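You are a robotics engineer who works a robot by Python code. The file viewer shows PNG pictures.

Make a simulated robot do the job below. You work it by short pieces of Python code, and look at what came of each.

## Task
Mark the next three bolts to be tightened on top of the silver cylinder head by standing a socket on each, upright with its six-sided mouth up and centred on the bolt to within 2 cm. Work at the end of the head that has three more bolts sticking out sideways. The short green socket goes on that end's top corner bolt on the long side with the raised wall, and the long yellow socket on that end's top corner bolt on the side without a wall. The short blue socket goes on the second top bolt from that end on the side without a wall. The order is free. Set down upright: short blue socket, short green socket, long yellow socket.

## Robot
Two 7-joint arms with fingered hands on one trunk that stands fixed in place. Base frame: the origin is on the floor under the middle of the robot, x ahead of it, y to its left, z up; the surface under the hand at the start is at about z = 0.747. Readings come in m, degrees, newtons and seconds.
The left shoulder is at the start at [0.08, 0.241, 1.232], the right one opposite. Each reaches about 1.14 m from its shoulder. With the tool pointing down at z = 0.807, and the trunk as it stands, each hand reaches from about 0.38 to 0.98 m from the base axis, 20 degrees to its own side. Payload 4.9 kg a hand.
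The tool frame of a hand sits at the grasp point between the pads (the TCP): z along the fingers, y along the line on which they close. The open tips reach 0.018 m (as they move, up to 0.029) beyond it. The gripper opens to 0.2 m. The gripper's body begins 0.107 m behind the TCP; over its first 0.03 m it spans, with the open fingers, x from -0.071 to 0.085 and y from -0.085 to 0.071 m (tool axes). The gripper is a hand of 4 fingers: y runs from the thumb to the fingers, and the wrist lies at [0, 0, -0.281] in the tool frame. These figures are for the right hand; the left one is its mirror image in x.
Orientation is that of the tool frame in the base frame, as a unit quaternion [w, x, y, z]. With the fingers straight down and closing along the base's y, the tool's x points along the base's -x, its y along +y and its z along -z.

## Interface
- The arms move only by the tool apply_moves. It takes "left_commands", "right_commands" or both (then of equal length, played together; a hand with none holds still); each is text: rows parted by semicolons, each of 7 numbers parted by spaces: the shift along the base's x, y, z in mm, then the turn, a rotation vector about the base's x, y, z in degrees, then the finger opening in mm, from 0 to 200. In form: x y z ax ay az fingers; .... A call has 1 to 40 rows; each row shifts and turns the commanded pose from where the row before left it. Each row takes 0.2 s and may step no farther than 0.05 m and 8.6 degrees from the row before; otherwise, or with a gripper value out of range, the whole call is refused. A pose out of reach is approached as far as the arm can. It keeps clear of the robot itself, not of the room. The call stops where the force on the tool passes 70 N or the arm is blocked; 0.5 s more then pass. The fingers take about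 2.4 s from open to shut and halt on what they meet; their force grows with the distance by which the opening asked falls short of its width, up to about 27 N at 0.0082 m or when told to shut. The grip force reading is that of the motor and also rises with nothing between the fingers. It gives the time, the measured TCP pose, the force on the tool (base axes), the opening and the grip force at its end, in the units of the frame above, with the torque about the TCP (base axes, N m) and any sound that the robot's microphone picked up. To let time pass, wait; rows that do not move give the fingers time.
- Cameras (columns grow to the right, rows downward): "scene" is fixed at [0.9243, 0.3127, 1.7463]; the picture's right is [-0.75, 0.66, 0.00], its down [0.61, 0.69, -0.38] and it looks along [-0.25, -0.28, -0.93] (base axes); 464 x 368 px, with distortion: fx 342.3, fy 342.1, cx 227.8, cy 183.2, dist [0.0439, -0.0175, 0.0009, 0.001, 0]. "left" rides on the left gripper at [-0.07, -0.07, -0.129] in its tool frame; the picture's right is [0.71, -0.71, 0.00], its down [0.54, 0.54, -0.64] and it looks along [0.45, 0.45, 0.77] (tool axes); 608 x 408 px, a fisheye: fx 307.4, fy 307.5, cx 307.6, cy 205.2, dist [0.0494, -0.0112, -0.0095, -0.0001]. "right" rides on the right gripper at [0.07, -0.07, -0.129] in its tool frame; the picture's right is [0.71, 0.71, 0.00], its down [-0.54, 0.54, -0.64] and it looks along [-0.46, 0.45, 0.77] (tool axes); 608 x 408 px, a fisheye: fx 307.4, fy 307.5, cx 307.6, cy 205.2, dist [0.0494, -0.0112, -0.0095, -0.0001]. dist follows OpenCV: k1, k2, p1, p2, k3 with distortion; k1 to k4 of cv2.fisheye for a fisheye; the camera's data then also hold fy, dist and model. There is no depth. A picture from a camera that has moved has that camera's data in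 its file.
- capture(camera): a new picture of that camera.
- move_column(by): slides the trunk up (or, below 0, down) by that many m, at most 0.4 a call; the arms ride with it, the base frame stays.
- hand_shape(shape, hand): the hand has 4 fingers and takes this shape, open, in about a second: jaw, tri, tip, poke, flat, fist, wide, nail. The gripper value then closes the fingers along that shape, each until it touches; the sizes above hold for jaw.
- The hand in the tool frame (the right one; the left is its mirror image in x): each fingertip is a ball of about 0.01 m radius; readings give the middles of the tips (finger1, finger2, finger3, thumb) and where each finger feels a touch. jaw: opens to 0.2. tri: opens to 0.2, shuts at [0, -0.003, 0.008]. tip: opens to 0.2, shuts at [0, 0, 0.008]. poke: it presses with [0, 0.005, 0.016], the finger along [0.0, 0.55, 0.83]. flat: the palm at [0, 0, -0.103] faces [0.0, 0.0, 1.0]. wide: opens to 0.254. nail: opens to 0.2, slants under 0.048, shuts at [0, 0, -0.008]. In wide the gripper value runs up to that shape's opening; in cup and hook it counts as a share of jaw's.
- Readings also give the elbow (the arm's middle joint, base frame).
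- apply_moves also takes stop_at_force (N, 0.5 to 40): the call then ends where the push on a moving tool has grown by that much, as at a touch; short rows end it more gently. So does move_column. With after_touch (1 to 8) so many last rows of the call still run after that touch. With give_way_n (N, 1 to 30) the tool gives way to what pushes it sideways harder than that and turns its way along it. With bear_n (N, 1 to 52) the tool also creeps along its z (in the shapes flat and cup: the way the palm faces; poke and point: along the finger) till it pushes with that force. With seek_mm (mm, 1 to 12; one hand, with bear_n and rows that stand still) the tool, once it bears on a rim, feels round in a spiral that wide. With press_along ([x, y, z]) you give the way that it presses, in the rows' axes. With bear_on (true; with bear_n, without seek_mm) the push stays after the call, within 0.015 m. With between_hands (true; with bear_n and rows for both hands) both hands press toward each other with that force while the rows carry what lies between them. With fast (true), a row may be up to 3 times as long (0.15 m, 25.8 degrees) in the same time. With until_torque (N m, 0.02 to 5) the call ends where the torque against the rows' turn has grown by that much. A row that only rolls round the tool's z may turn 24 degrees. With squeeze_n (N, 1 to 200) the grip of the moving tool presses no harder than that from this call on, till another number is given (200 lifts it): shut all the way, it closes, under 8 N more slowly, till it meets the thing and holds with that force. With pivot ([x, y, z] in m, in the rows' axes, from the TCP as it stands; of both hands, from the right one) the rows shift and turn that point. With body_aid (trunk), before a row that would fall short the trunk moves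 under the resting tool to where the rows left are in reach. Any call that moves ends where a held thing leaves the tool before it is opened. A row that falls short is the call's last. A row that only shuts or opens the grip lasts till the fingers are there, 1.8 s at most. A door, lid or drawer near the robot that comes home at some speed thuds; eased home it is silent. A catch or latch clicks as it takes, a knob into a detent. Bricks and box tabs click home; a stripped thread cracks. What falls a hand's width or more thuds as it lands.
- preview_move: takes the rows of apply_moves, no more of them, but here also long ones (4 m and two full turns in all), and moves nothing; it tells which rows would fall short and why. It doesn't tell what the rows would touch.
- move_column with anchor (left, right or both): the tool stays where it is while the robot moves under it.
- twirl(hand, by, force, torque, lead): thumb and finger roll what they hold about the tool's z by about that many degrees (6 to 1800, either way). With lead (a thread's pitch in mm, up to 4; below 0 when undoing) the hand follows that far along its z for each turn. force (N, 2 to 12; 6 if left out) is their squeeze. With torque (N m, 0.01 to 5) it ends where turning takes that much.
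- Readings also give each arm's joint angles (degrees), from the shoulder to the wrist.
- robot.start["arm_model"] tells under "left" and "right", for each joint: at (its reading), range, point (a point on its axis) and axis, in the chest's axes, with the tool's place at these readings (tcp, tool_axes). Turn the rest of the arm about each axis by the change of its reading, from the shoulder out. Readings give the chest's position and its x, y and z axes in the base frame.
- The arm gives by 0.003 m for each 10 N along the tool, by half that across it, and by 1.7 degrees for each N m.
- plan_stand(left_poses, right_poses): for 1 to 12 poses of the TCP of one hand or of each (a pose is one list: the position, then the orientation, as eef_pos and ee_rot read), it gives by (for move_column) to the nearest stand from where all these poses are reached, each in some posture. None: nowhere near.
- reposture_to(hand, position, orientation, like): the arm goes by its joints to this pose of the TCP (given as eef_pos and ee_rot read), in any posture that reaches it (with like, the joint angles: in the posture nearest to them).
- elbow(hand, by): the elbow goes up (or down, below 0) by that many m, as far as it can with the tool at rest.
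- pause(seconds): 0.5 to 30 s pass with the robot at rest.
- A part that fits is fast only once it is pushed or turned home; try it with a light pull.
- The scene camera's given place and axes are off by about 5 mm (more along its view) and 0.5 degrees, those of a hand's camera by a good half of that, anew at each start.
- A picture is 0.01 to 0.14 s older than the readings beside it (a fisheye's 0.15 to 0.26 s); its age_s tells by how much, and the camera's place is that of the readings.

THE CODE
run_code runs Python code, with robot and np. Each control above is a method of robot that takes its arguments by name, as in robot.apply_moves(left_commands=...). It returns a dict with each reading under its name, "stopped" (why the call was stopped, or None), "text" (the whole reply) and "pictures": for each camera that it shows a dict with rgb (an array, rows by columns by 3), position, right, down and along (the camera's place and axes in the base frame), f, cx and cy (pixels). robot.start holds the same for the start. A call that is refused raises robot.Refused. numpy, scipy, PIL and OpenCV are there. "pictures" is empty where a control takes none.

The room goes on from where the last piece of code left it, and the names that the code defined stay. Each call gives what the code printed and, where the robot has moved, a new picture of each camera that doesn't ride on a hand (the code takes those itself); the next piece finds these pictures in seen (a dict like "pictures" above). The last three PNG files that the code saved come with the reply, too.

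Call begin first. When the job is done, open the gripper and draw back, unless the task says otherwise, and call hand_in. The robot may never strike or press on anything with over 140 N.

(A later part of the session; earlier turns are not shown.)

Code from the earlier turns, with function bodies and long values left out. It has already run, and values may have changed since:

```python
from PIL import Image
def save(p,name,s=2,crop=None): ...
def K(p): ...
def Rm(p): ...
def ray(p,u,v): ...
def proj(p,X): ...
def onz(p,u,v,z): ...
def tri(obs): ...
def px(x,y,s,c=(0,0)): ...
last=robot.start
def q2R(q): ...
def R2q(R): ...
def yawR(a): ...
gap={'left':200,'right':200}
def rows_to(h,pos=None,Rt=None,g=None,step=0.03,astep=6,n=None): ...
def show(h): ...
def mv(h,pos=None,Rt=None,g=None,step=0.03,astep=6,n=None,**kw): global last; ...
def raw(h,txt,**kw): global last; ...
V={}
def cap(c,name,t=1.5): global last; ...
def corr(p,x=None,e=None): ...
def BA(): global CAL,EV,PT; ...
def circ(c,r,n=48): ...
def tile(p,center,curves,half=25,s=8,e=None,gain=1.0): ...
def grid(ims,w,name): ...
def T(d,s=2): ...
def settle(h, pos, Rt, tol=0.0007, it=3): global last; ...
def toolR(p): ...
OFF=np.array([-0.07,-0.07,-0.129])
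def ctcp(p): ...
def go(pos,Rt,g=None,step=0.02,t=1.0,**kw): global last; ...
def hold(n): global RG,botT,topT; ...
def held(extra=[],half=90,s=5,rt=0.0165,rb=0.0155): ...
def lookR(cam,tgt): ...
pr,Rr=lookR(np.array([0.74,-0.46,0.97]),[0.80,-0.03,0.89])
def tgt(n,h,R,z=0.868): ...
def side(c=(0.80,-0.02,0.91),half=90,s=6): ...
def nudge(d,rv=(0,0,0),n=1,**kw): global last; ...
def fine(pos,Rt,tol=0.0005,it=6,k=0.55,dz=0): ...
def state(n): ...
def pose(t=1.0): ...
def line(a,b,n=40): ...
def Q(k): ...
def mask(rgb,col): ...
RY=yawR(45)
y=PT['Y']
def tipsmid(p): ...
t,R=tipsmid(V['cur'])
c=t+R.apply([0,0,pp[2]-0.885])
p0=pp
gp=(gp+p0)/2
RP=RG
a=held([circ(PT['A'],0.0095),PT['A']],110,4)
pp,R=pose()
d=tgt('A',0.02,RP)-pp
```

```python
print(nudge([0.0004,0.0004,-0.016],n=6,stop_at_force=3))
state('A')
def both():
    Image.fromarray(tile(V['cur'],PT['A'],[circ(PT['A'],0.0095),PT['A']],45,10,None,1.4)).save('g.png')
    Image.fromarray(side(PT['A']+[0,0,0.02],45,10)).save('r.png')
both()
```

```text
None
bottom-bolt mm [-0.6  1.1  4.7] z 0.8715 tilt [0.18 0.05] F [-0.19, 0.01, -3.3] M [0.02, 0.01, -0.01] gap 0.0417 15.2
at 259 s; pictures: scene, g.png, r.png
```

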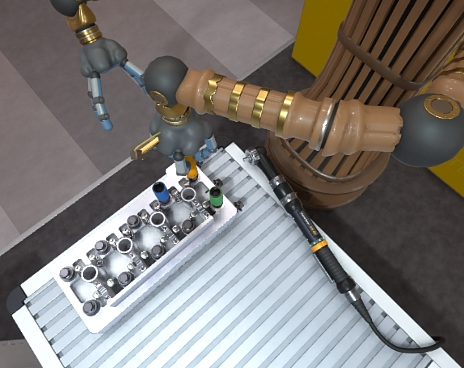

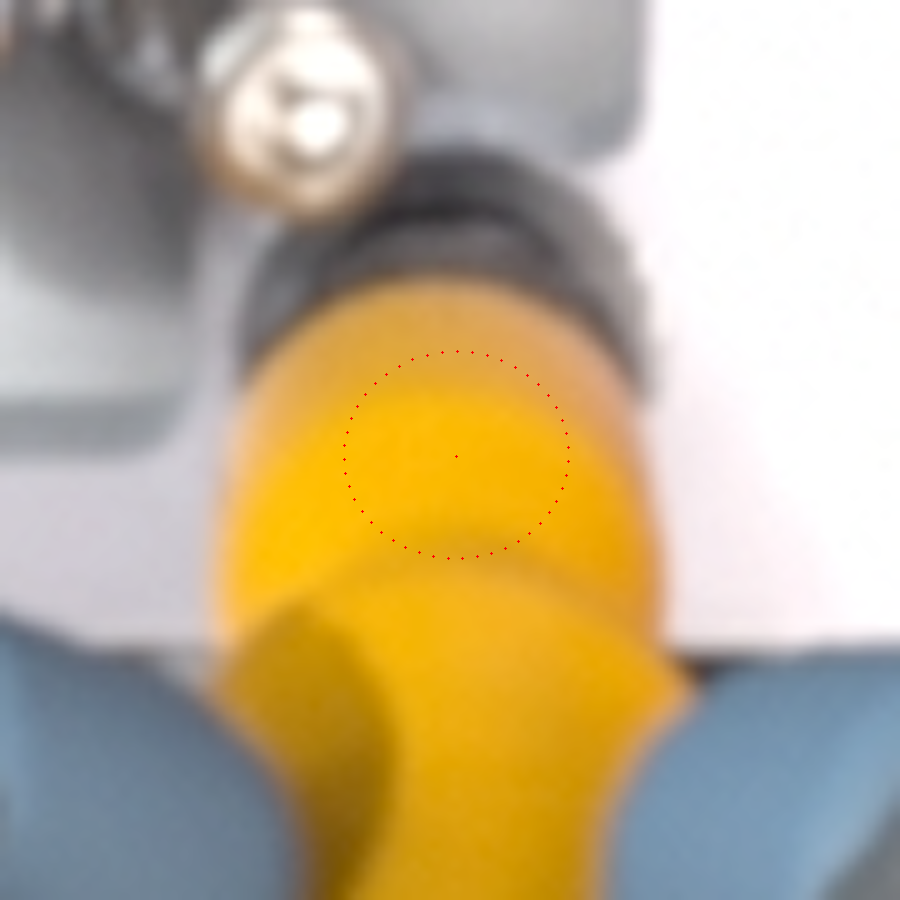

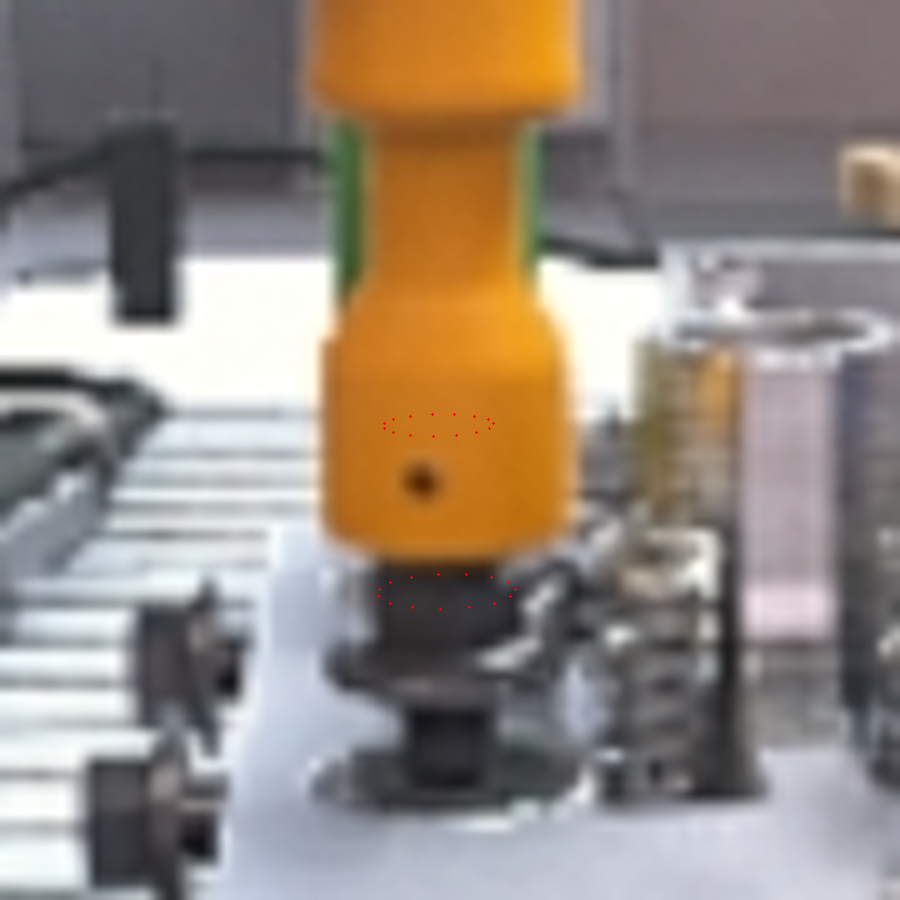

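```python
print(nudge([0,-0.0003,-0.010],n=17,stop_at_force=3.5))
state('A');both()
```

```text
stopped in row 11 (left hand): the force on the tool changed by as much as was asked; the commanded pose now lies on the row's line, as far along as the tool got
bottom-bolt mm [0.8 0.9 0.9] z 0.8677 tilt [ 0.17 -0.  ] F [0.05, 0.01, -2.26] M [-0.02, 0.0, -0.02] gap 0.0417 15.5
at 263 s; pictures: scene, g.png, r.png
```

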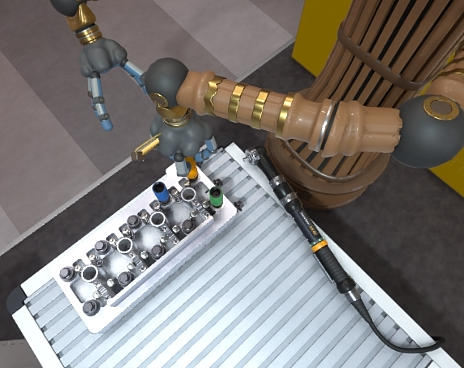

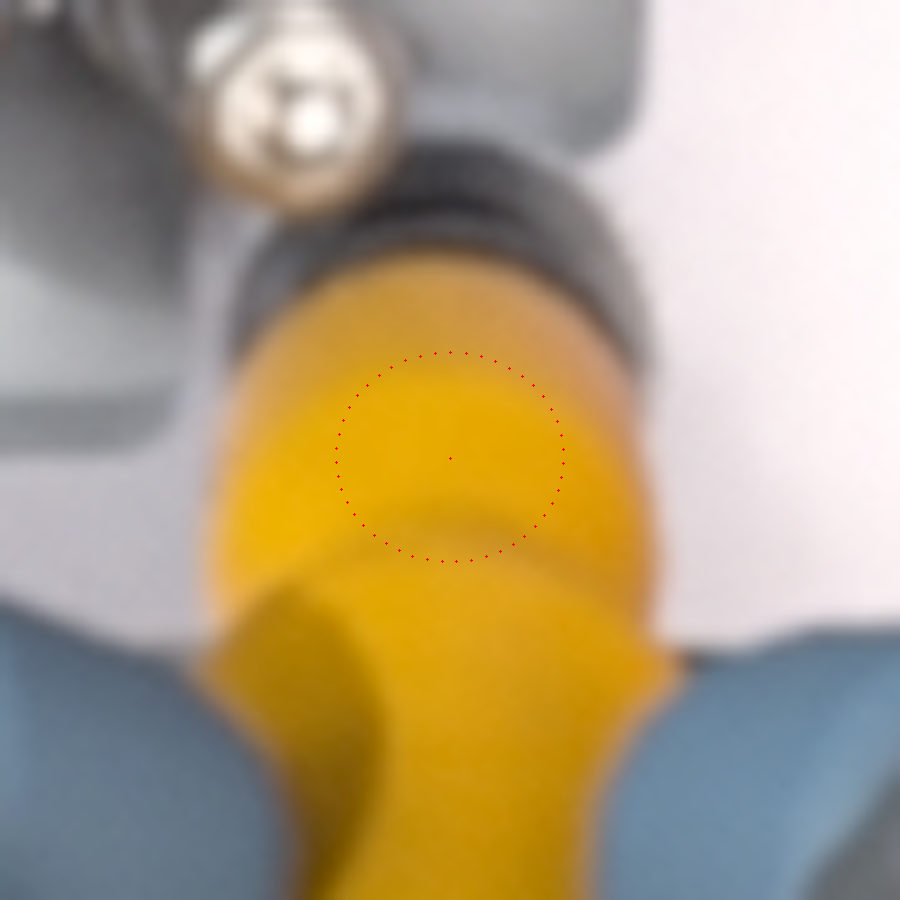

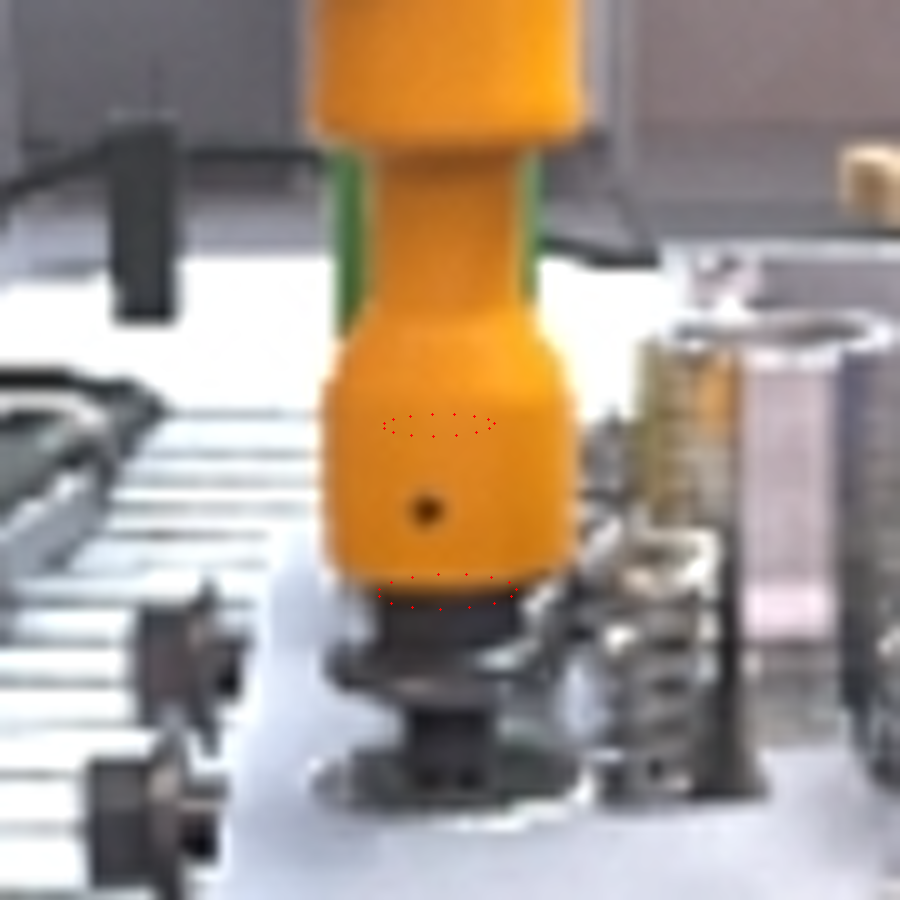

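```python
nudge([0,0,-0.0007],n=2);state('A')
raw('left','0 0 0 0 0 0 0;0 0 0 0 0 0 0;0 0 0 0 0 0 0',squeeze_n=8)
raw('left','0 0 0 0 0 0 0;0 0 0 0 0 0 0;0 0 0 0 0 0 0',squeeze_n=4)
state('A')
raw('left',';'.join('0 0 0 0 0 0 %g;0 0 0 0 0 0 %g'%(g,g) for g in [28,31.5,35,38.5,42,46]))
gap['left']=46
state('A');print(last.get('left_touch'))
a=held([],110,4)
pose(3);print(last.get('left_touch'))
grid([a,held([],110,4)],2,'g.png')
Image.fromarray(side(PT['A']+[0,0,0.06],75,7)).save('r.png')
```

```text
bottom-bolt mm [1.2 0.6 0.8] z 0.8676 tilt [ 0.19 -0.02] F [-0.29, 0.06, -0.17] M [0.0, 0.01, -0.01] gap 0.0417 15.7
left pos [ 0.7489 -0.0496  0.9822] rot [ 0.12  0.12 45.18] F [-0.3, 0.8, 1.0] M [-0.02, -0.02, 0.04] gap 0.0415 grip 8.4 stop None
left pos [ 0.749  -0.0495  0.9823] rot [ 0.12  0.12 45.18] F [-0.4, -0.1, 2.0] M [0.0, 0.01, 0.0] gap 0.0427 grip 4.8 stop None
bottom-bolt mm [1.5 1.  0. ] z 0.8668 tilt [0.18 0.08] F [-0.16, 0.08, 1.16] M [-0.01, -0.02, -0.01] gap 0.0427 4.0
left pos [ 0.7496 -0.0491  0.9804] rot [ 0.12  0.12 45.18] F [-0.1, -0.5, 0.1] M [0.01, 0.03, 0.0] gap 0.0451 grip 0.1 stop None
bottom-bolt mm [ 1.5  1.  -0.1] z 0.8667 tilt [0.17 0.08] F [-0.03, 0.08, 0.23] M [0.01, 0.02, 0.01] gap 0.0456 0.0
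None
None
at 274 s; pictures: scene, g.png, r.png
```

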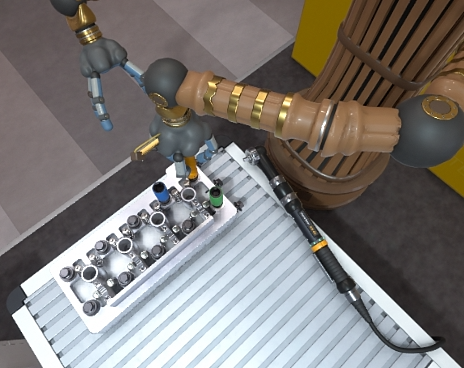

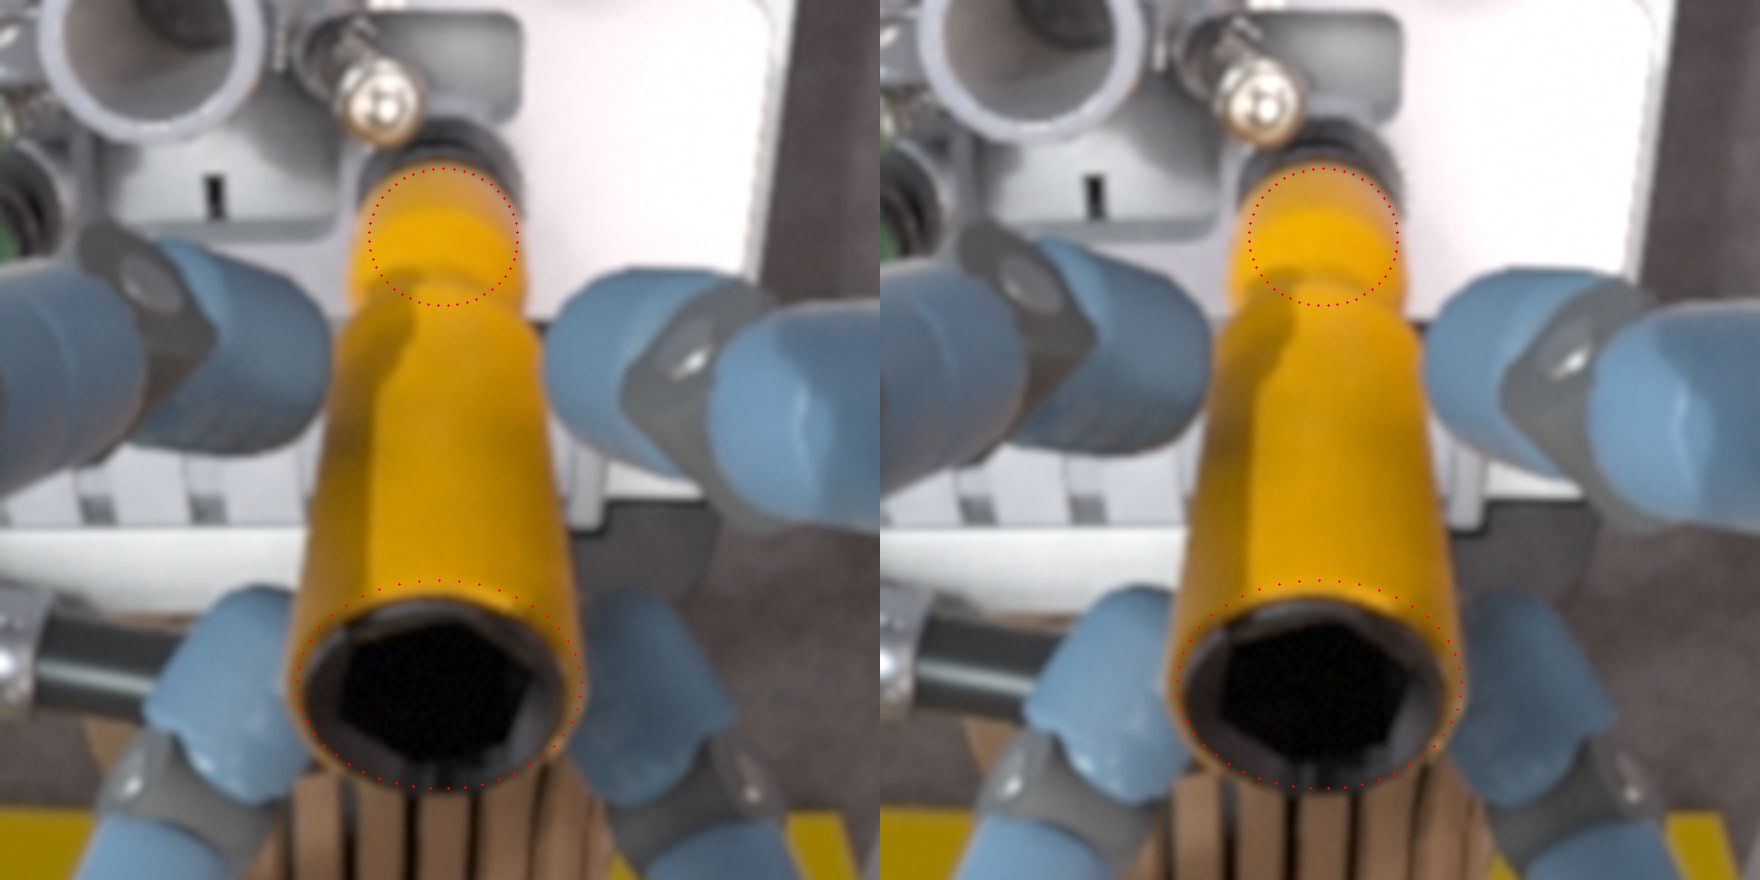

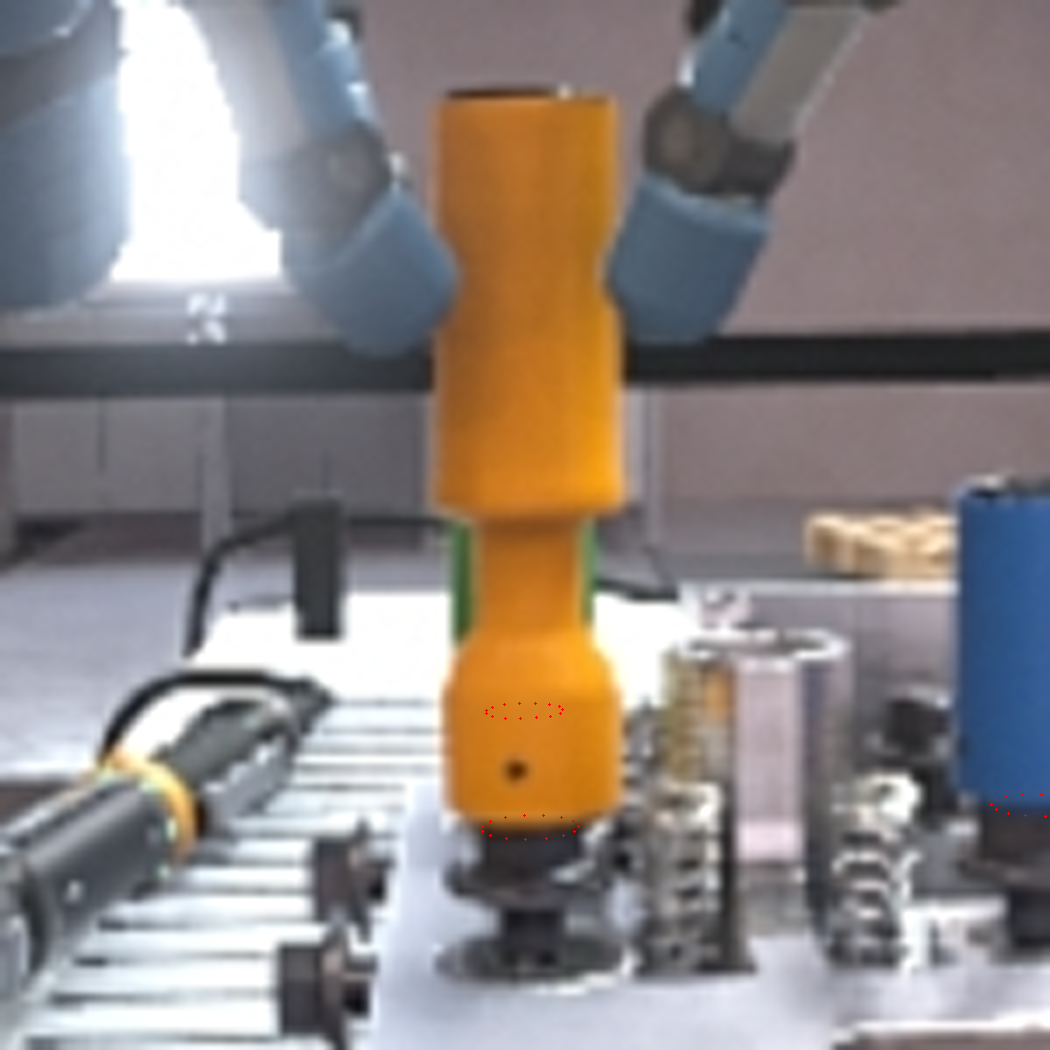

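```python
raw('left',';'.join('0 0 0 0 0 0 %g'%g for g in [52,60,70,80,85,85]));gap['left']=85
nudge([0,0,0.06],n=8)
nudge([0,0,0.07],n=5)
go([0.76,0.25,1.12],yawR(45),step=0.02)
raw('left','0 0 0 0 0 0 200');gap['left']=200
go([0.76,0.25,1.10],yawR(90),step=0.02)
robot.pause(seconds=8)
Image.fromarray(side((0.80,-0.02,0.93),90,6)).save('r.png')
p=cap('left','F1');save(p,'l1.png',2)
```

```text
left pos [ 0.7496 -0.0491  0.9805] rot [ 0.12  0.12 45.18] F [-0.1, 0.3, 0.1] M [-0.01, -0.05, 0.02] gap 0.0842 grip 0.1 stop None
at [0.7609 0.2513 1.1199] err [-0.9 -1.3  0.1] [ 0.06 -0.18 -0.24] F [0.3, -0.3, -0.6] gap 0.0842 stop None
left pos [0.7612 0.2514 1.1209] rot [ 0.12  0.12 45.18] F [0.0, 0.5, -0.4] M [0.02, 0.02, -0.01] gap 0.1984 grip 0.1 stop None
at [0.7612 0.2499 1.1008] err [-1.2  0.1 -0.8] [-0.23  0.22  0.58] F [0.4, 0.1, 0.0] gap 0.1984 stop None
at 300 s; pictures: scene, r.png, l1.png
```

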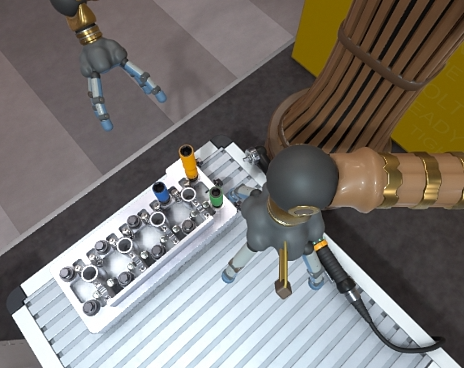

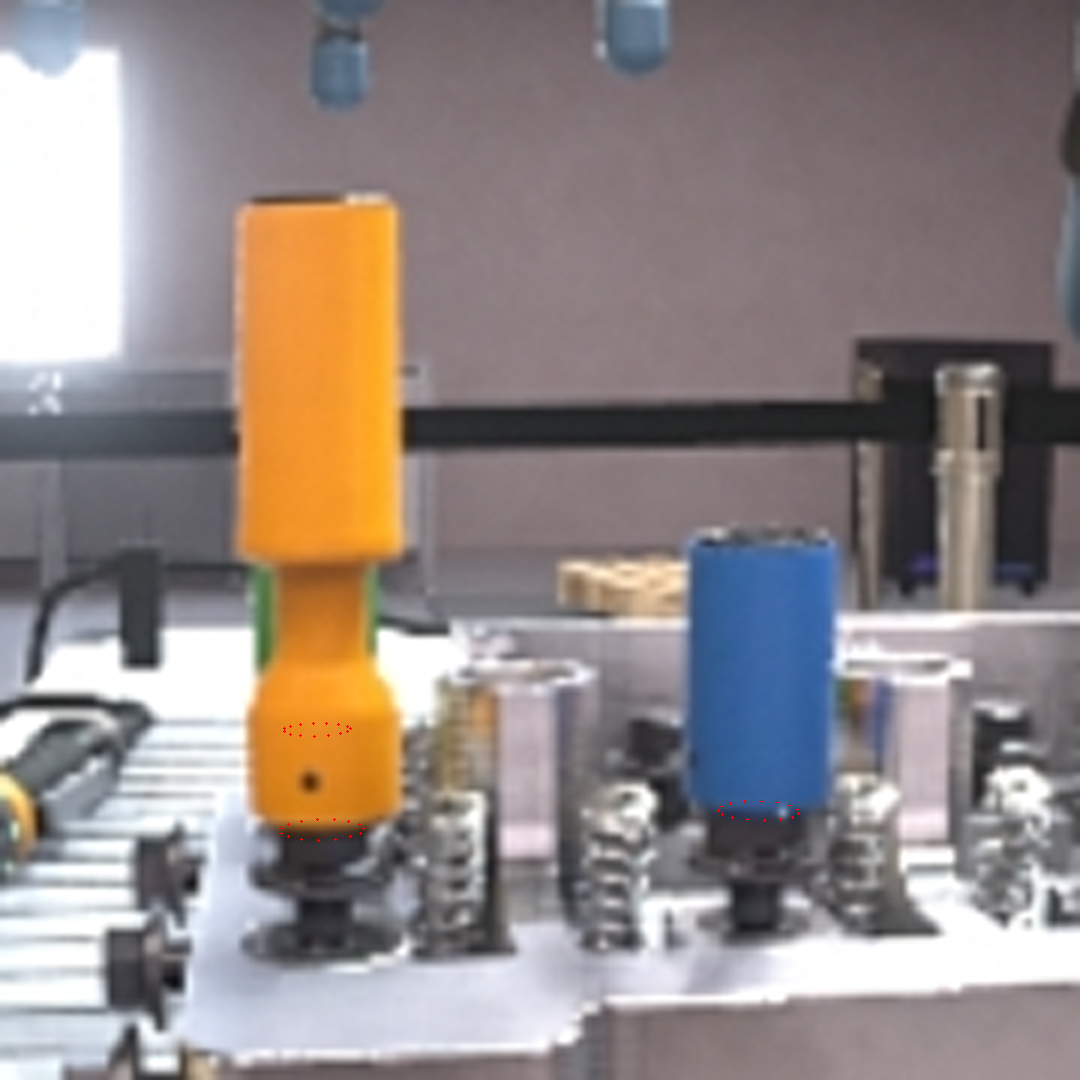

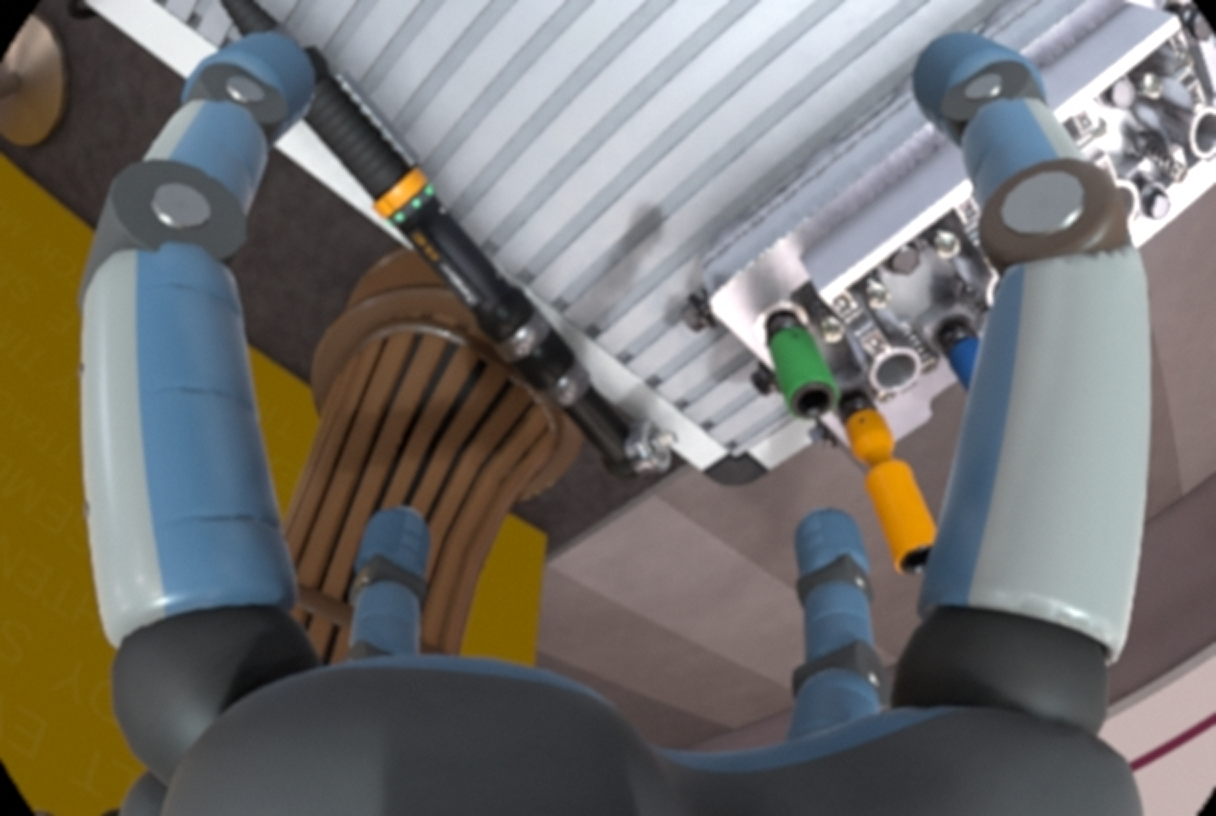

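```python
go([0.70,0.43,1.15],yawR(20),step=0.025)
mv('right',[0.72,-0.38,1.08],Rr,step=0.02)
robot.pause(seconds=10)
pS=cap('scene','S1');pR=cap('right','F2')
H={'A':0.138,'B':0.0625,'C':0.062}
cv=[circ(np.r_[PT[n][:2],0.868+H[n]],0.0165,20) for n in 'ABC']
grid([tile(pS,[0.79,0,0.92],cv,55,8),tile(pR,[0.79,-0.02,0.92],cv,88,5)[::-1,::-1]],2,'g.png')
save(pS,'s.png',2)
```

```text
at [0.699  0.4315 1.1502] err [ 1.  -1.5 -0.2] [ 0.3  -0.22  0.01] F [0.0, -0.7, 0.2] gap 0.1984 stop None
right pos [ 0.7191 -0.3804  1.0792] rot [ 36.25 -17.95  35.54] F [0.0, 0.1, -0.2] M [0.0, -0.03, -0.02] gap 0.2 grip 0.0 stop None
at 320 s; pictures: scene, g.png, s.png
```

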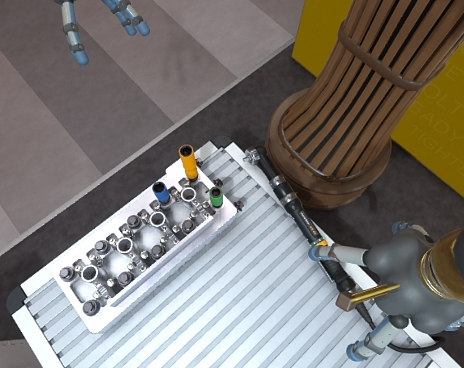

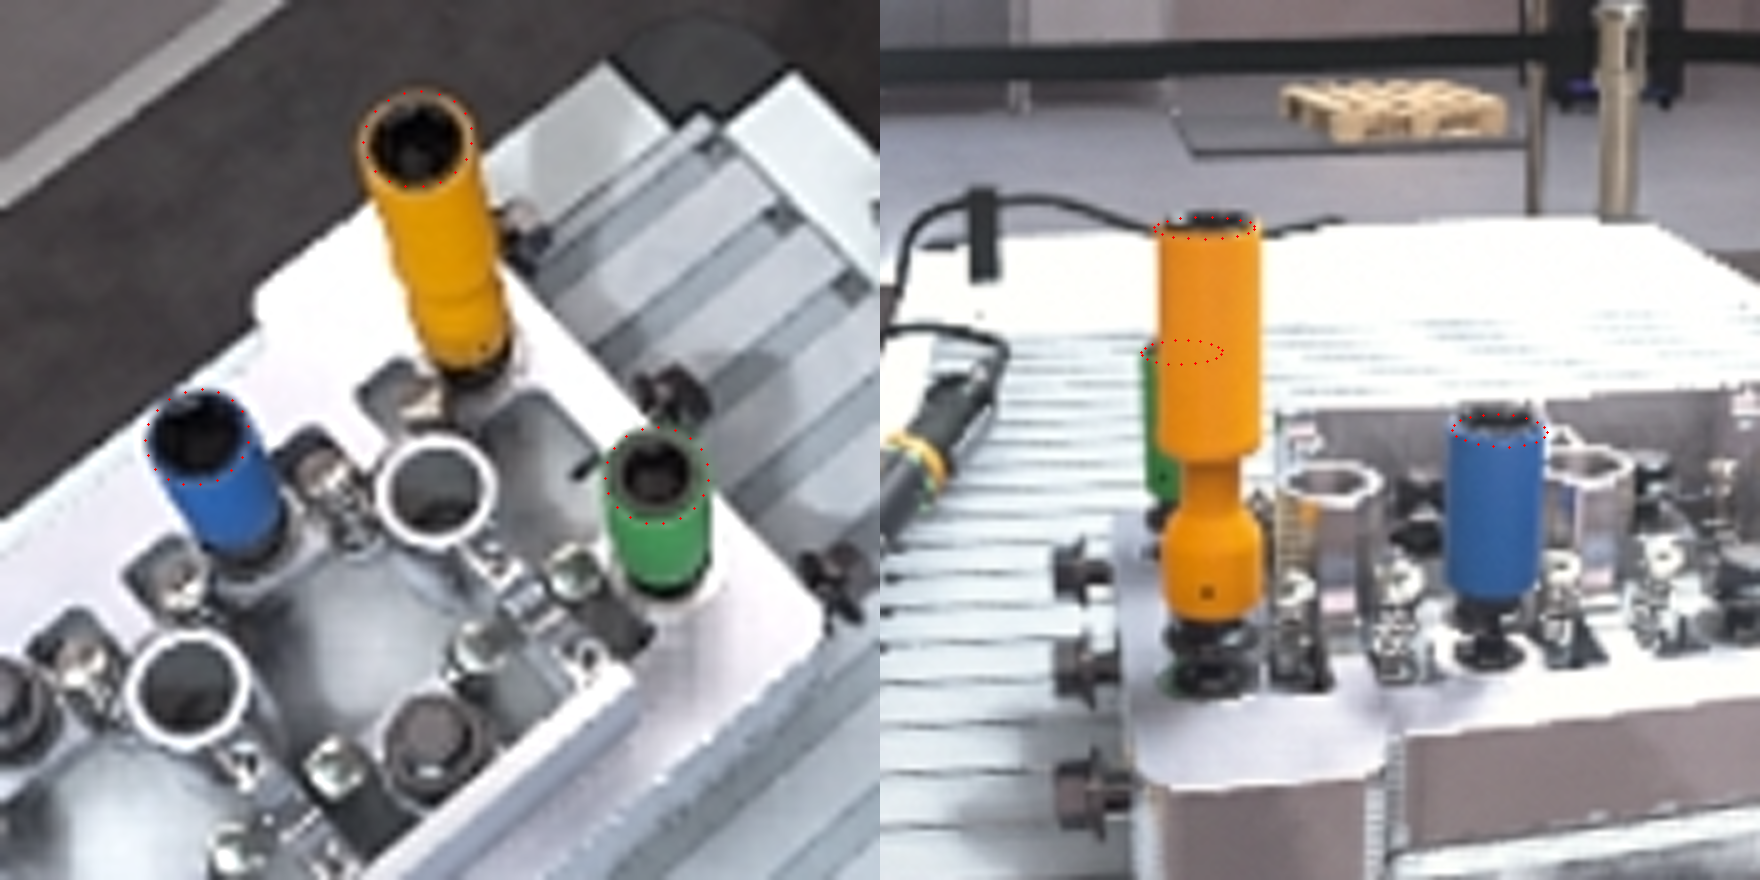

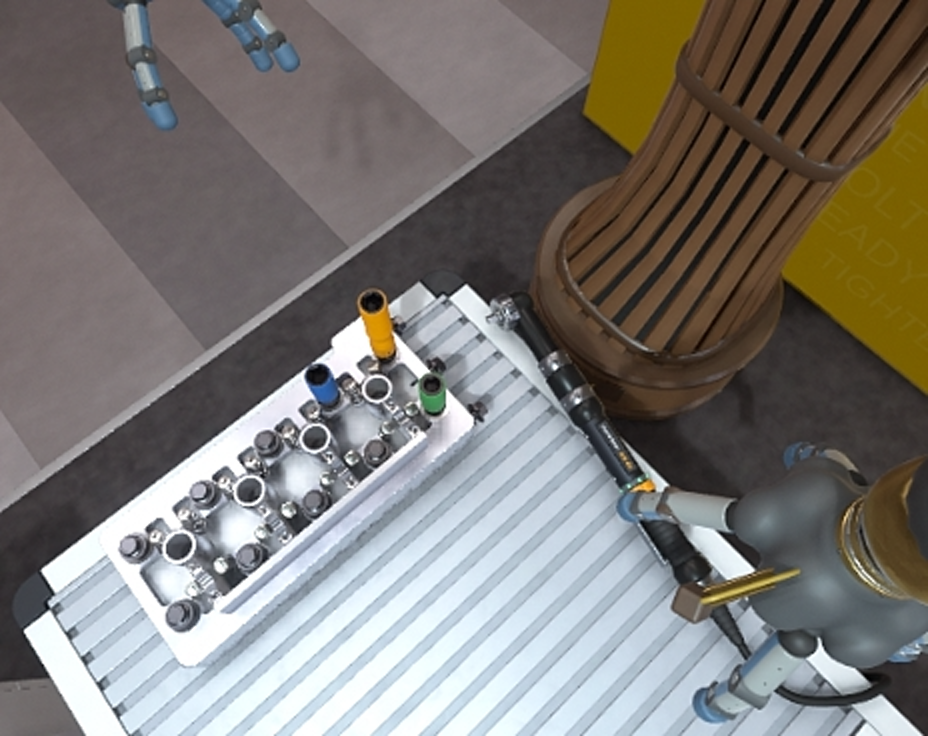

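Request:
hand_in()

```text
Handed in.
```

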